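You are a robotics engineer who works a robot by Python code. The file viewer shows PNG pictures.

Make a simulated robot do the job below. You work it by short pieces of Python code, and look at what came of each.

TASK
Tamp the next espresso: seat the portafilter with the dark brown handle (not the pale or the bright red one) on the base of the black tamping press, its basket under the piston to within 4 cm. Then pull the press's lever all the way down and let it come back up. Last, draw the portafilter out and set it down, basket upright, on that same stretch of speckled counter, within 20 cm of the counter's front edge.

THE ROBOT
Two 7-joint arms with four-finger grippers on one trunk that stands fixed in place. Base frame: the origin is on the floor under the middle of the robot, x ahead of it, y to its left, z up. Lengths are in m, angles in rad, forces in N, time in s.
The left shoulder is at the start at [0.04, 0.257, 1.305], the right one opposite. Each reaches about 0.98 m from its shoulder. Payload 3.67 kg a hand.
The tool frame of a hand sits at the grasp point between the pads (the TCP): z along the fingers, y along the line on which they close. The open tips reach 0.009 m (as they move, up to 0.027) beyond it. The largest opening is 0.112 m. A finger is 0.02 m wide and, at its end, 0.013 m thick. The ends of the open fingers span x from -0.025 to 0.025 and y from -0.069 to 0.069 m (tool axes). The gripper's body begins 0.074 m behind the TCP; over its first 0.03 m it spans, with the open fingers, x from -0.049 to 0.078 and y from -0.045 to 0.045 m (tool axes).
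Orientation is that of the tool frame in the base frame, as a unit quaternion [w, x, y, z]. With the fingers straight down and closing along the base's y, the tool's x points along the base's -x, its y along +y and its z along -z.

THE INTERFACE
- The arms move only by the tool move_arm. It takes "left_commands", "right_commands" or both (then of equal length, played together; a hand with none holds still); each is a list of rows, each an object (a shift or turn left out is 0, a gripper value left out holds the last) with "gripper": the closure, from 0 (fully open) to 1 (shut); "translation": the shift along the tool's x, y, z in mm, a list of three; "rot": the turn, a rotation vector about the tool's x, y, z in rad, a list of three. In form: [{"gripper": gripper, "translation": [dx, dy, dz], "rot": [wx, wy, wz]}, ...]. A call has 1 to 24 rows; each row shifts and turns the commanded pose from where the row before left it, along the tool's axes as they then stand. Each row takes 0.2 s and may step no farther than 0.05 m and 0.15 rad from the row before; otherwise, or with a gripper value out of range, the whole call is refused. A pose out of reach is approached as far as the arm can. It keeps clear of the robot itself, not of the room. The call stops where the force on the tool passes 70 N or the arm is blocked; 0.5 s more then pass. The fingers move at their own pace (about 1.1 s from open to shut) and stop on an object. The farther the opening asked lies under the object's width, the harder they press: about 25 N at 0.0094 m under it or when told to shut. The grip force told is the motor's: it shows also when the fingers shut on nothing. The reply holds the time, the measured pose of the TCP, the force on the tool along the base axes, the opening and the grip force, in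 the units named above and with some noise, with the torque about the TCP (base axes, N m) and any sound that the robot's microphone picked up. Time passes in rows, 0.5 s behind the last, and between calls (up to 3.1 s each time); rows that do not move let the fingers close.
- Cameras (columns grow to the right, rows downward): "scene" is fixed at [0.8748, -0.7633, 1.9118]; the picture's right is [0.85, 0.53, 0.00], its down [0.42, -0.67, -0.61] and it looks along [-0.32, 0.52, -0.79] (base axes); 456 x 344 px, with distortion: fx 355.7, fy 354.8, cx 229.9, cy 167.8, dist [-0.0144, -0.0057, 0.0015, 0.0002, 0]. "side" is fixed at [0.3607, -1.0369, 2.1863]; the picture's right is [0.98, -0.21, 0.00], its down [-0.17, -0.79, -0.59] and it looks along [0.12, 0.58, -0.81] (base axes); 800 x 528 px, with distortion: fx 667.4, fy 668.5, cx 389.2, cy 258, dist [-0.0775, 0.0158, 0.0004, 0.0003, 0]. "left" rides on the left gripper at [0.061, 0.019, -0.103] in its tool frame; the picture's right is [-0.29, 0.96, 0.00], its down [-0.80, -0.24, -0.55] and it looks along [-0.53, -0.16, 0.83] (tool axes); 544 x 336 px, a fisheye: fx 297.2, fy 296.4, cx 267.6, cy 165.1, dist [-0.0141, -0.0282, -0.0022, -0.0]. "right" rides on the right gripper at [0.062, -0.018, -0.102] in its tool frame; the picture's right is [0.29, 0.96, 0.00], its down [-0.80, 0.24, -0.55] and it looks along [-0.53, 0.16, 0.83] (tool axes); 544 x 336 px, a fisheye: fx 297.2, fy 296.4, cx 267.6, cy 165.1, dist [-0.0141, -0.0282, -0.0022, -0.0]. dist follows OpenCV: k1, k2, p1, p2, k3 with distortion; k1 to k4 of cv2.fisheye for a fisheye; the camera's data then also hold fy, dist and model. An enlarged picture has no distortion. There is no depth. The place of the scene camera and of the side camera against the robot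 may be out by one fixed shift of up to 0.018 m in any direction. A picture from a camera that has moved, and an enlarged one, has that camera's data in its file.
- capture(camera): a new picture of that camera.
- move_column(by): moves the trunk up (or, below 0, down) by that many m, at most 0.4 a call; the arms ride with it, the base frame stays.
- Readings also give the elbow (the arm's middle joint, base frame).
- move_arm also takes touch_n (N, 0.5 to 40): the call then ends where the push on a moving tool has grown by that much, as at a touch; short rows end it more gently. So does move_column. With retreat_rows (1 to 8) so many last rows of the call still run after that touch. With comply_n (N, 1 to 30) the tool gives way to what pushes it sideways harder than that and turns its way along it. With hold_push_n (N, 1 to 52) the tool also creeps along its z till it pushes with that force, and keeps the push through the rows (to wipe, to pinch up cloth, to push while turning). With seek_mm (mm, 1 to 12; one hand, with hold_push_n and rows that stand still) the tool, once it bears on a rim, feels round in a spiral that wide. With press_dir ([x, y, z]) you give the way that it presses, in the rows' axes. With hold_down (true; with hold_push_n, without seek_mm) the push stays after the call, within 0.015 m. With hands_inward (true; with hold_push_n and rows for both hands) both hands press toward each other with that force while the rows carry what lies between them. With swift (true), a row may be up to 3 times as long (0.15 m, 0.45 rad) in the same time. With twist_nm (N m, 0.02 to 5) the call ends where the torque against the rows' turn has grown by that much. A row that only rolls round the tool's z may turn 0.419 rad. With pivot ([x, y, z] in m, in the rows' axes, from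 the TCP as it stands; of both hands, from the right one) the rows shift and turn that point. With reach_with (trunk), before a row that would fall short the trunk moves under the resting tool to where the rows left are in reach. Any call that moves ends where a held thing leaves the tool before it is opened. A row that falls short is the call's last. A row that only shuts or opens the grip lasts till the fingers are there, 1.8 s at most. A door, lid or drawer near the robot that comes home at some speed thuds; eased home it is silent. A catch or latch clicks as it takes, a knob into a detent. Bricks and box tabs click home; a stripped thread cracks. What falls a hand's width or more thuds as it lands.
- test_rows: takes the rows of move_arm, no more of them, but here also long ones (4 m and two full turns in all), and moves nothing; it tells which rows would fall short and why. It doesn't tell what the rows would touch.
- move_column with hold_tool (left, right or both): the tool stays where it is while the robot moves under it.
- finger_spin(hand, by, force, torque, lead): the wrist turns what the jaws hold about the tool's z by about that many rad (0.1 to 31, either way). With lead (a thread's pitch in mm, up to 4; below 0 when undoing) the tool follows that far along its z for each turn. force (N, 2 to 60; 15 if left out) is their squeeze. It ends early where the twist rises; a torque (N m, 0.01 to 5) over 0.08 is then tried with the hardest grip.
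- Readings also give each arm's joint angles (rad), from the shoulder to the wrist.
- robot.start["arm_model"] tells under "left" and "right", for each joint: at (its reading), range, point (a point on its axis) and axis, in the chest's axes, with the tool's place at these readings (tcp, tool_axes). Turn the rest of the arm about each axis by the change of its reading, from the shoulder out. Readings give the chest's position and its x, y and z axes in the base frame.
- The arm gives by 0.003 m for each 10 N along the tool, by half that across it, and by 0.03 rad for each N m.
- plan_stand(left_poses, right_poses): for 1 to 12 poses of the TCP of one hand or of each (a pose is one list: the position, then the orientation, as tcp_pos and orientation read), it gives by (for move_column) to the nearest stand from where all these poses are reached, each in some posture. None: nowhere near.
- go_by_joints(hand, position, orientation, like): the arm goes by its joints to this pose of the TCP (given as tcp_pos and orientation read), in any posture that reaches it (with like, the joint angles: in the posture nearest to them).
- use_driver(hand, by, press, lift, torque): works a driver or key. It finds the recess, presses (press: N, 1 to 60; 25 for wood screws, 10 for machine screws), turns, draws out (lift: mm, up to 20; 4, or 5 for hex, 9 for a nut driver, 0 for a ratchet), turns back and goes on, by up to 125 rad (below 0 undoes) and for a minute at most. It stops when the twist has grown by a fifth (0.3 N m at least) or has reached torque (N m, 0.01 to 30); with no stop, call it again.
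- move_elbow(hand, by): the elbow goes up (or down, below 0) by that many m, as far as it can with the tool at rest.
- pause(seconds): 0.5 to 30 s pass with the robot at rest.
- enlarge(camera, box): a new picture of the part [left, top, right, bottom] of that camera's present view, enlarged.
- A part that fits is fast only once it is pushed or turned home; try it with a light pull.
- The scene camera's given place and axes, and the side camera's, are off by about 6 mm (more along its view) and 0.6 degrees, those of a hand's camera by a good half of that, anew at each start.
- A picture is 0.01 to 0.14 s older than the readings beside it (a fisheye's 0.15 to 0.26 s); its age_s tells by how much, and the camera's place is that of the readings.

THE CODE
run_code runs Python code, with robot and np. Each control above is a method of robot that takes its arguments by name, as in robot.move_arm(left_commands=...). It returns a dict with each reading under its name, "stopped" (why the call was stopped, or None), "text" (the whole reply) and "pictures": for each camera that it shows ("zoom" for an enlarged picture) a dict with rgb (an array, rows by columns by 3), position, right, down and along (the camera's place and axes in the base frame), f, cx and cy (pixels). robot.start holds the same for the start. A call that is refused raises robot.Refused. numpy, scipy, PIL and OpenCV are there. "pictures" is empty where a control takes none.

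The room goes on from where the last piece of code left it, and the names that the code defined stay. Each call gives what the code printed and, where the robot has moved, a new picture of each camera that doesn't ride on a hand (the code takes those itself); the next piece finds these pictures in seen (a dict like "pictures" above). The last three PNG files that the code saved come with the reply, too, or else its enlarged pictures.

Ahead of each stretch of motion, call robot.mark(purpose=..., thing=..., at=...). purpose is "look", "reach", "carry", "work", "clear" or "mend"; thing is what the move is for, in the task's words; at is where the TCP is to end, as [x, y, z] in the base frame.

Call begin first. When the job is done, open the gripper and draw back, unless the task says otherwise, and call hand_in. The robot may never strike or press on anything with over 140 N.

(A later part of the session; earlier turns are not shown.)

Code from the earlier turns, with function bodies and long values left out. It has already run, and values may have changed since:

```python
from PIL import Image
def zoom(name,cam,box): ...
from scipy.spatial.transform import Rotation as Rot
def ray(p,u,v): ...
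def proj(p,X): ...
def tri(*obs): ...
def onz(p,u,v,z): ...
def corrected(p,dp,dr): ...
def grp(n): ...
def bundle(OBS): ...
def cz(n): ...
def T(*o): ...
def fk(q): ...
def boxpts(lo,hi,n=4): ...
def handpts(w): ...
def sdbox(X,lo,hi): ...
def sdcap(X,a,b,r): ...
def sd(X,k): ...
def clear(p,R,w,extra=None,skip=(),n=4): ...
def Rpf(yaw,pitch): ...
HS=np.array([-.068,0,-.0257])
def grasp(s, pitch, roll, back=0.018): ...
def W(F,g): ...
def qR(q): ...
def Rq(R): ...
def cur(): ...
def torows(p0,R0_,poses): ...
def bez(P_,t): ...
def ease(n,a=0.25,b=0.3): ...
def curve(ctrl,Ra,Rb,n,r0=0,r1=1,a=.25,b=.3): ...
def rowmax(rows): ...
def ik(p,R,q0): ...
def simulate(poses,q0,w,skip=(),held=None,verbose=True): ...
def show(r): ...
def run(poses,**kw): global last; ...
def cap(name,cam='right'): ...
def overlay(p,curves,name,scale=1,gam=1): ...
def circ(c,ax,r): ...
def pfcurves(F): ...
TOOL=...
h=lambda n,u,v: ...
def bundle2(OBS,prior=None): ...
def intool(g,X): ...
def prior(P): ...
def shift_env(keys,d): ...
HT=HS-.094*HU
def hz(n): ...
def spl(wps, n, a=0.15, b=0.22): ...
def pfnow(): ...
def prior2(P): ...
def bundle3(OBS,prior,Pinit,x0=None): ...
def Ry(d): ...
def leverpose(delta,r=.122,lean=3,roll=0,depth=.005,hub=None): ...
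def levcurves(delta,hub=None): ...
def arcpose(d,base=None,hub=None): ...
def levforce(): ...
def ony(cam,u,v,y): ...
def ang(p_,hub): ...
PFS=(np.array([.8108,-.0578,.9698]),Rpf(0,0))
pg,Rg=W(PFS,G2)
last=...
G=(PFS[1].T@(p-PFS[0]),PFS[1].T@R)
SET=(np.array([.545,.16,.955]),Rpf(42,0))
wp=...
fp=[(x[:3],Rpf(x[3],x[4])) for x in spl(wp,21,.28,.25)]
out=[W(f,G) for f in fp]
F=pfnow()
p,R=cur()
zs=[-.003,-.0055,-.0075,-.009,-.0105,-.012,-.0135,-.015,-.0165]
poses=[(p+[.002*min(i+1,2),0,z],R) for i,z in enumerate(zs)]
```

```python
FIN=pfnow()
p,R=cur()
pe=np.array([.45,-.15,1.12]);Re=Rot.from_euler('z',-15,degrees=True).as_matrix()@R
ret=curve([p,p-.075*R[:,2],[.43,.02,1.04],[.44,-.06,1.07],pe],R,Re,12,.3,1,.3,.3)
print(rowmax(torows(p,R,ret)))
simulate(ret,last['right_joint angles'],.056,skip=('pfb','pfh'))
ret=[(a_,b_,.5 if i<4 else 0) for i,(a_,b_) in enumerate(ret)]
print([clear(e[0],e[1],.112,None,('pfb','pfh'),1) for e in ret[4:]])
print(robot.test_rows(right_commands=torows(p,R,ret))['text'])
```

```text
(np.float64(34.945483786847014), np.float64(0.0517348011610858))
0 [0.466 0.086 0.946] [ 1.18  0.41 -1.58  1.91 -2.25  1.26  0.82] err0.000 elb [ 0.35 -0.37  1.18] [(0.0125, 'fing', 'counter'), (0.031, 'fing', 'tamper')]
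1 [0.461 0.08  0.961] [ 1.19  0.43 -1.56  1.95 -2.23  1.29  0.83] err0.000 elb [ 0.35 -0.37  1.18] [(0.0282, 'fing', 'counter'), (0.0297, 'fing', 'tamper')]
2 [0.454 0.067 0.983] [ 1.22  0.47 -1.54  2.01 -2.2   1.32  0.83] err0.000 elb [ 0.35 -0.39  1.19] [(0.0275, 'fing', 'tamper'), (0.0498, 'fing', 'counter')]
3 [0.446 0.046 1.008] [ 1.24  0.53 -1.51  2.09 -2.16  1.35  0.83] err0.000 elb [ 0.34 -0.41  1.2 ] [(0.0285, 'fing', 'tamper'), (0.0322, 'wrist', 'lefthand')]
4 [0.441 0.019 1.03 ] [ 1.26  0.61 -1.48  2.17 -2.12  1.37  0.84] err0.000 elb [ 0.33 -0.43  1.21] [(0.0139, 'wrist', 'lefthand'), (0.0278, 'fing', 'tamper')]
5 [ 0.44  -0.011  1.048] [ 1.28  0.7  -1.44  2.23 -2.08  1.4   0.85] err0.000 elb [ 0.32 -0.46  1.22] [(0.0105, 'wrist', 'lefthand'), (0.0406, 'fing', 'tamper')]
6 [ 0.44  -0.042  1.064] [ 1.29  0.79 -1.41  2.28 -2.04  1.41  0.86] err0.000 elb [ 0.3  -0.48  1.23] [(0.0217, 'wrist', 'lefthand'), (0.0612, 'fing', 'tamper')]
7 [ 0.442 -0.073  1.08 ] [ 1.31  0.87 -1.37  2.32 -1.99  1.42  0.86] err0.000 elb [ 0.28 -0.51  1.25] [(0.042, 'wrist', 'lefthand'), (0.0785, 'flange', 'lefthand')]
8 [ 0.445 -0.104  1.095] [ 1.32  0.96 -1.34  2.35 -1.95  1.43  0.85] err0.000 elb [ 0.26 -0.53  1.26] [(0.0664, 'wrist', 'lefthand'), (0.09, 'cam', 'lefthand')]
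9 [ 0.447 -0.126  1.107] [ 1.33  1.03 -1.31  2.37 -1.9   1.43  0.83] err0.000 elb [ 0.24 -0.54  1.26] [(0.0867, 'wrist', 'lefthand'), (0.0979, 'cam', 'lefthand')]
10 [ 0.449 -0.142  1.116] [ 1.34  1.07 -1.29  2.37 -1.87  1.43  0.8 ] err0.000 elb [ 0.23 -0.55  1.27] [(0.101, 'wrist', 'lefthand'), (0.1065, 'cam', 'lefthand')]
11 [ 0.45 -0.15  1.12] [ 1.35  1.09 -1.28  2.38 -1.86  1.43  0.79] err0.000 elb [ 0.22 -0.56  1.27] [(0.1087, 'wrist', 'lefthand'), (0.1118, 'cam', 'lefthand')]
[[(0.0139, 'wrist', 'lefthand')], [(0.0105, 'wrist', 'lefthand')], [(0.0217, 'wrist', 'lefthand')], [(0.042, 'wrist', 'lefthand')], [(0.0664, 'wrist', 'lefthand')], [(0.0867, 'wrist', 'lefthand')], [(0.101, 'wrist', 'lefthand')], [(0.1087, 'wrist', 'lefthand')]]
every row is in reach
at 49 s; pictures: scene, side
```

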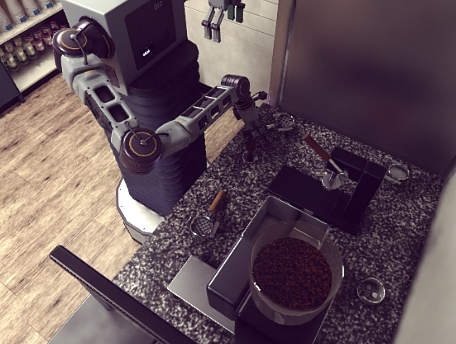

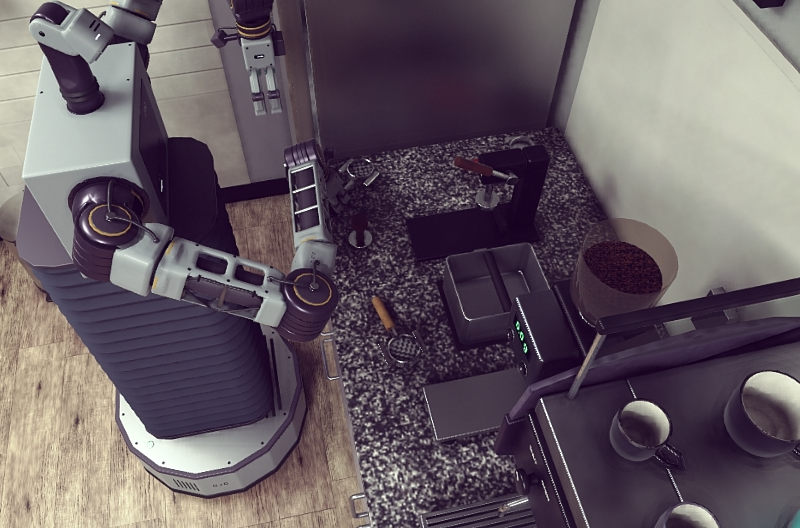

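```python
pe=np.array([.43,-.15,1.08])
ret=curve([p,p-.07*R[:,2],[.405,.02,1.0],[.41,-.07,1.01],pe],R,Re,12,.3,1,.3,.3)
ws=[.056]*7+[.08,.1,.112,.112,.112]
cl=[clear(e[0],e[1],w_,None,('pfb','pfh','counter'),2) for e,w_ in zip(ret,ws)]
for c_ in cl:print(c_)
ret=[(a_,b_,.5 if i<7 else 0) for i,(a_,b_) in enumerate(ret)]
t_=robot.test_rows(right_commands=torows(p,R,ret))['text'];print(t_)
if min(c_[0][0] for c_ in cl)>.025 and 'every' in t_:
    robot.mark(purpose='clear',thing='portafilter with the dark brown handle',at=pe.tolist())
    last=robot.move_arm(right_commands=[{'gripper':.5}]);show(last)
    run(ret)
    zoom('s_h16','side',[290,130,440,229]);overlay(cz('s_h16'),pfcurves(FIN),'s_h16',1,.7)
    zoom('c_h16','scene',[220,80,330,163]);overlay(cz('c_h16'),pfcurves(FIN)+[(np.array([[.403,y,.9] for y in(-.1,.26)]),'yellow'),(np.array([[.603,y,.9] for y in(.02,.26)]),'yellow')],'c_h16',2,.7)
```

```text
[(0.0311, 'fing', 'tamper'), (0.0498, 'body', 'tamper')]
[(0.0302, 'fing', 'tamper'), (0.0585, 'body', 'tamper')]
[(0.0288, 'fing', 'tamper'), (0.0642, 'wrist', 'lefthand')]
[(0.0306, 'fing', 'tamper'), (0.0491, 'wrist', 'lefthand')]
[(0.0206, 'fing', 'tamper'), (0.0426, 'wrist', 'lefthand')]
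[(0.0218, 'fing', 'tamper'), (0.0454, 'wrist', 'lefthand')]
[(0.0412, 'fing', 'tamper'), (0.0546, 'wrist', 'lefthand')]
[(0.0678, 'wrist', 'lefthand'), (0.0735, 'fing', 'tamper')]
[(0.0831, 'wrist', 'lefthand'), (0.0939, 'fing', 'tamper')]
[(0.096, 'wrist', 'lefthand'), (0.1096, 'fing', 'tamper')]
[(0.1054, 'wrist', 'lefthand'), (0.1187, 'fing', 'tamper')]
[(0.1105, 'wrist', 'lefthand'), (0.1224, 'cam', 'lefthand')]
every row is in reach
at 49 s; pictures: scene, side
```

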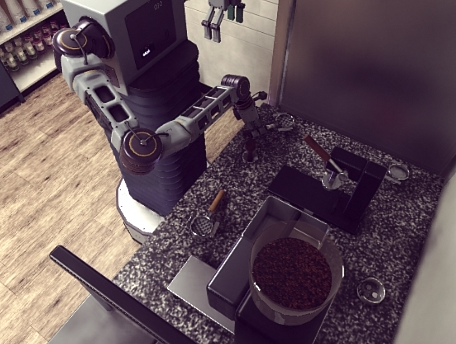

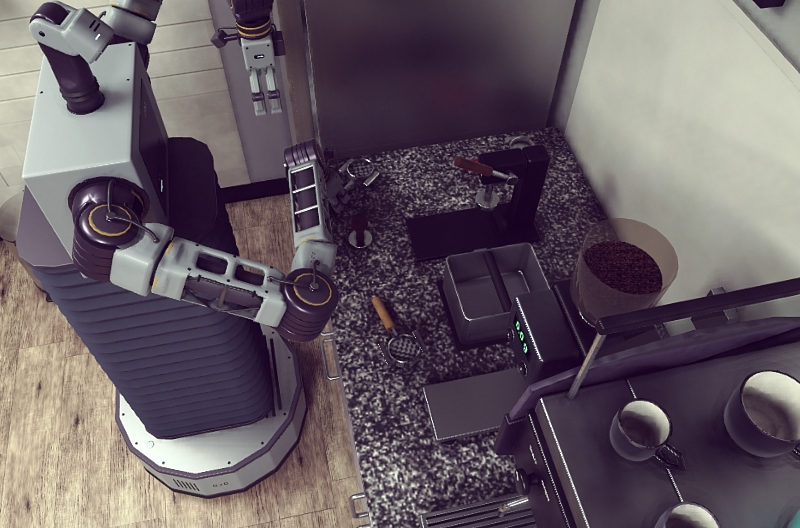

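```python
pe=np.array([.42,-.15,1.08])
ret=curve([p,p-.075*R[:,2],[.39,.02,1.0],[.395,-.07,1.01],pe],R,Re,12,.3,1,.3,.3)
cl=[clear(e[0],e[1],w_,None,('pfb','pfh','counter'),1)[0] for e,w_ in zip(ret,ws)];print(sorted(cl)[:3])
ret=[(a_,b_,.5 if i<7 else 0) for i,(a_,b_) in enumerate(ret)]
t_=robot.test_rows(right_commands=torows(p,R,ret))['text'];print(t_)
if min(cl)[0]>.025 and 'every' in t_:
    robot.mark(purpose='clear',thing='portafilter with the dark brown handle',at=pe.tolist())
    last=robot.move_arm(right_commands=[{'gripper':.5}]);show(last)
    run(ret)
    zoom('s_h16','side',[290,130,440,229]);overlay(cz('s_h16'),pfcurves(FIN),'s_h16',1,.7)
    zoom('c_h16','scene',[220,80,330,163]);overlay(cz('c_h16'),pfcurves(FIN)+[(np.array([[.403,y,.9] for y in(-.1,.26)]),'yellow'),(np.array([[.603,y,.9] for y in(.02,.26)]),'yellow')],'c_h16',2,.7)
```

```text
[(0.0285, 'fing', 'tamper'), (0.0307, 'fing', 'tamper'), (0.0309, 'fing', 'tamper')]
every row is in reach
stopped None t 50.1 tcp [0.4685, 0.0887, 0.9369] F [0.1, 1.0, 0.5] M [0.0, -0.02, 0.0] w 0.0561 gf 0.0 
 q [1.169, 0.4, -1.587, 1.897, -2.257, 1.26, 0.822] elb [0.3476, -0.3628, 1.1731] chest [0.0048, 0.0009, 1.3068]
stopped None t 52.9 tcp [0.4197, -0.1498, 1.08] F [-0.6, 0.0, -0.3] M [0.03, 0.01, 0.03] w 0.1118 gf 0.0 
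 q [1.279, 1.159, -1.346, 2.484, -1.974, 1.367, 0.852] elb [0.203, -0.5656, 1.2634] chest [0.0051, -0.001, 1.3041]
 err [-0.0003  0.0002  0.    ] [ 0.2094 -0.2608  0.1036]
s_h16 (525, 800, 3) 3520.7 528.4 677.4
c_h16 (347, 456, 3) 1470.0 41.0 365.7
at 53 s; pictures: scene, side, s_h16.png, c_h16.png
```

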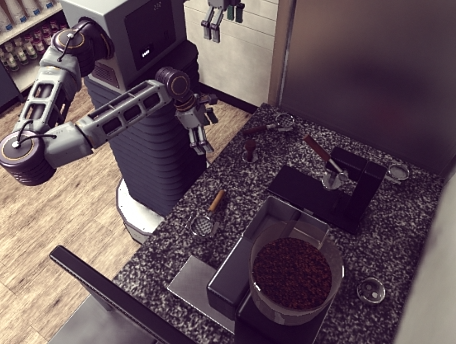

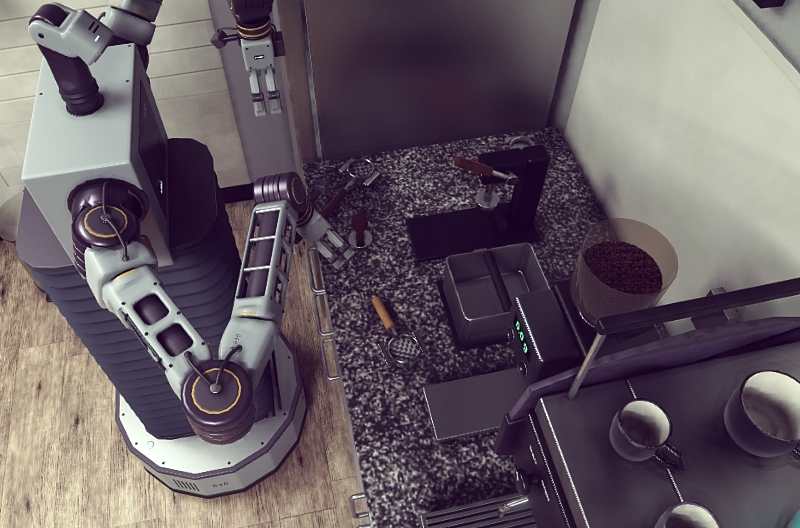

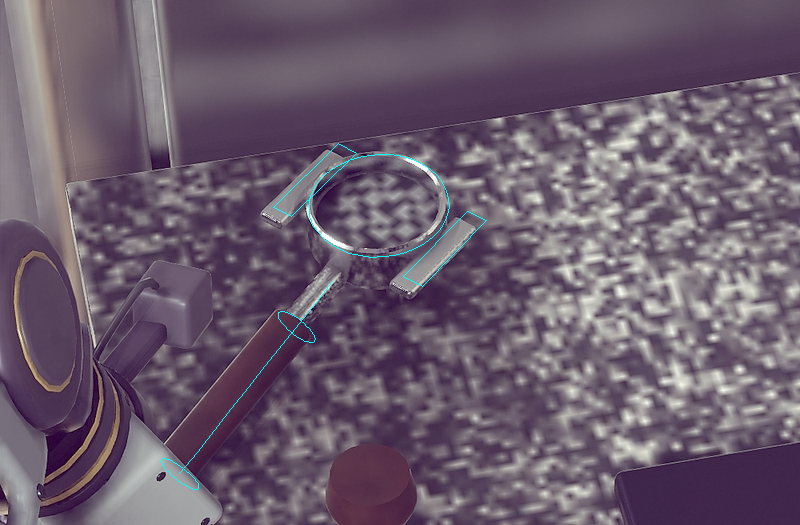

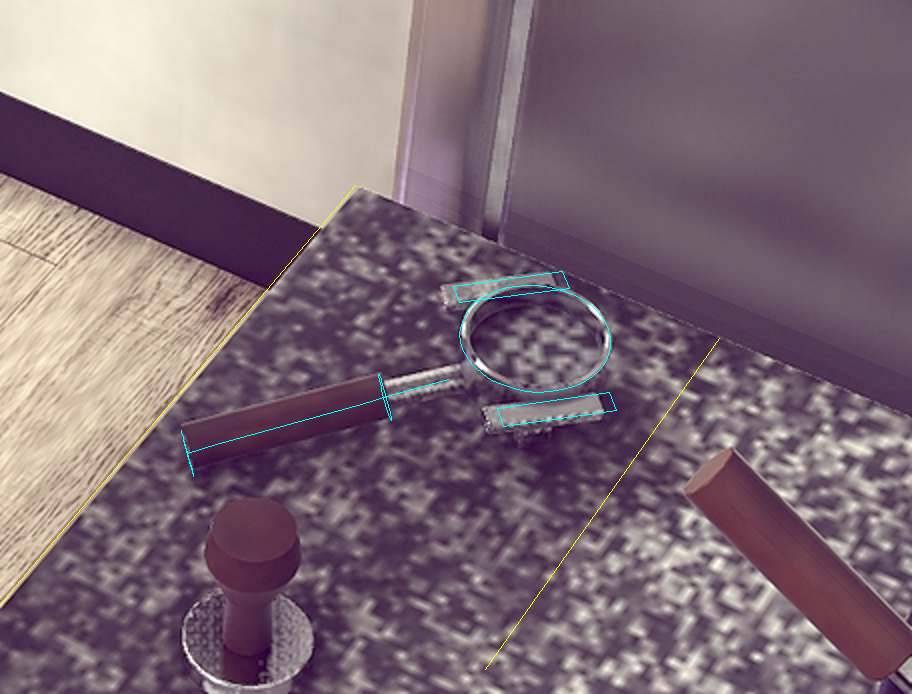

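```python
for cam in('scene','side'):
    A_=robot.start['pictures'][cam]['rgb'].astype(float).mean(2);B_=robot.capture(camera=cam)['pictures'][cam]['rgb'].astype(float).mean(2)
    im=Image.fromarray((np.clip(np.dstack([A_,B_,B_])/255,0,1)**.7*255).astype(np.uint8))
    if cam=='scene': im=im.resize((912,688),Image.BICUBIC)
    im.save('d_'+cam+'.png')
print(T(('s_h16',378,204),h('c_h16',536,338)))
```

```text
(array([0.5476, 0.1626, 0.9533]), array([0.0002, 0.0002]))
at 53 s; pictures: d_scene.png, d_side.png
```

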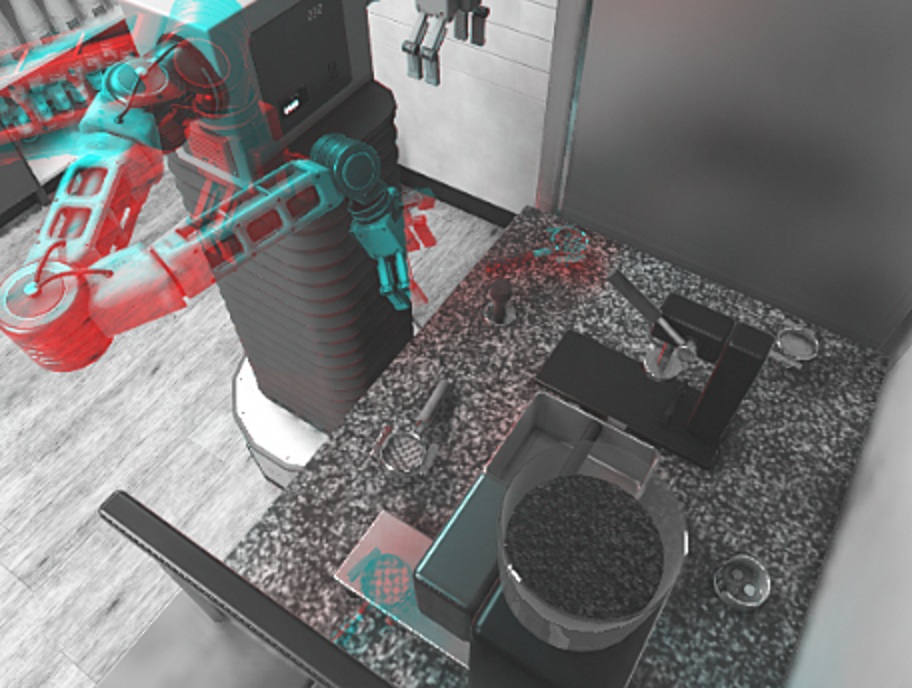

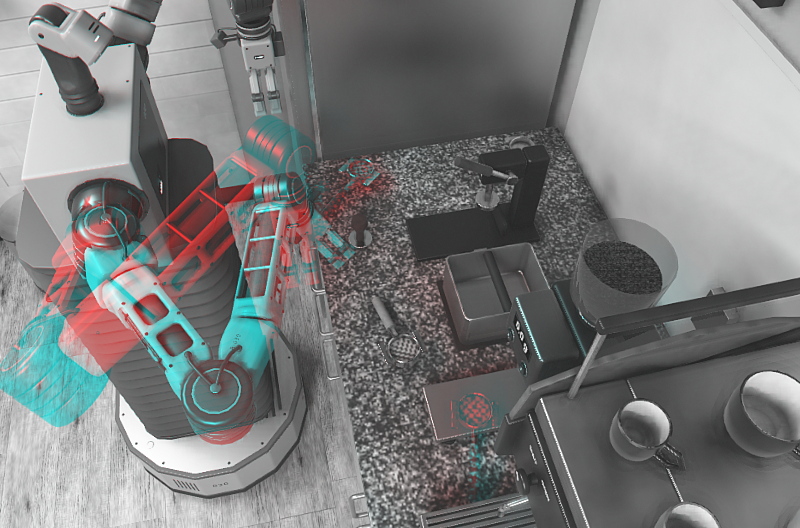

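Request:
hand_in()

```text
Handed in.
```

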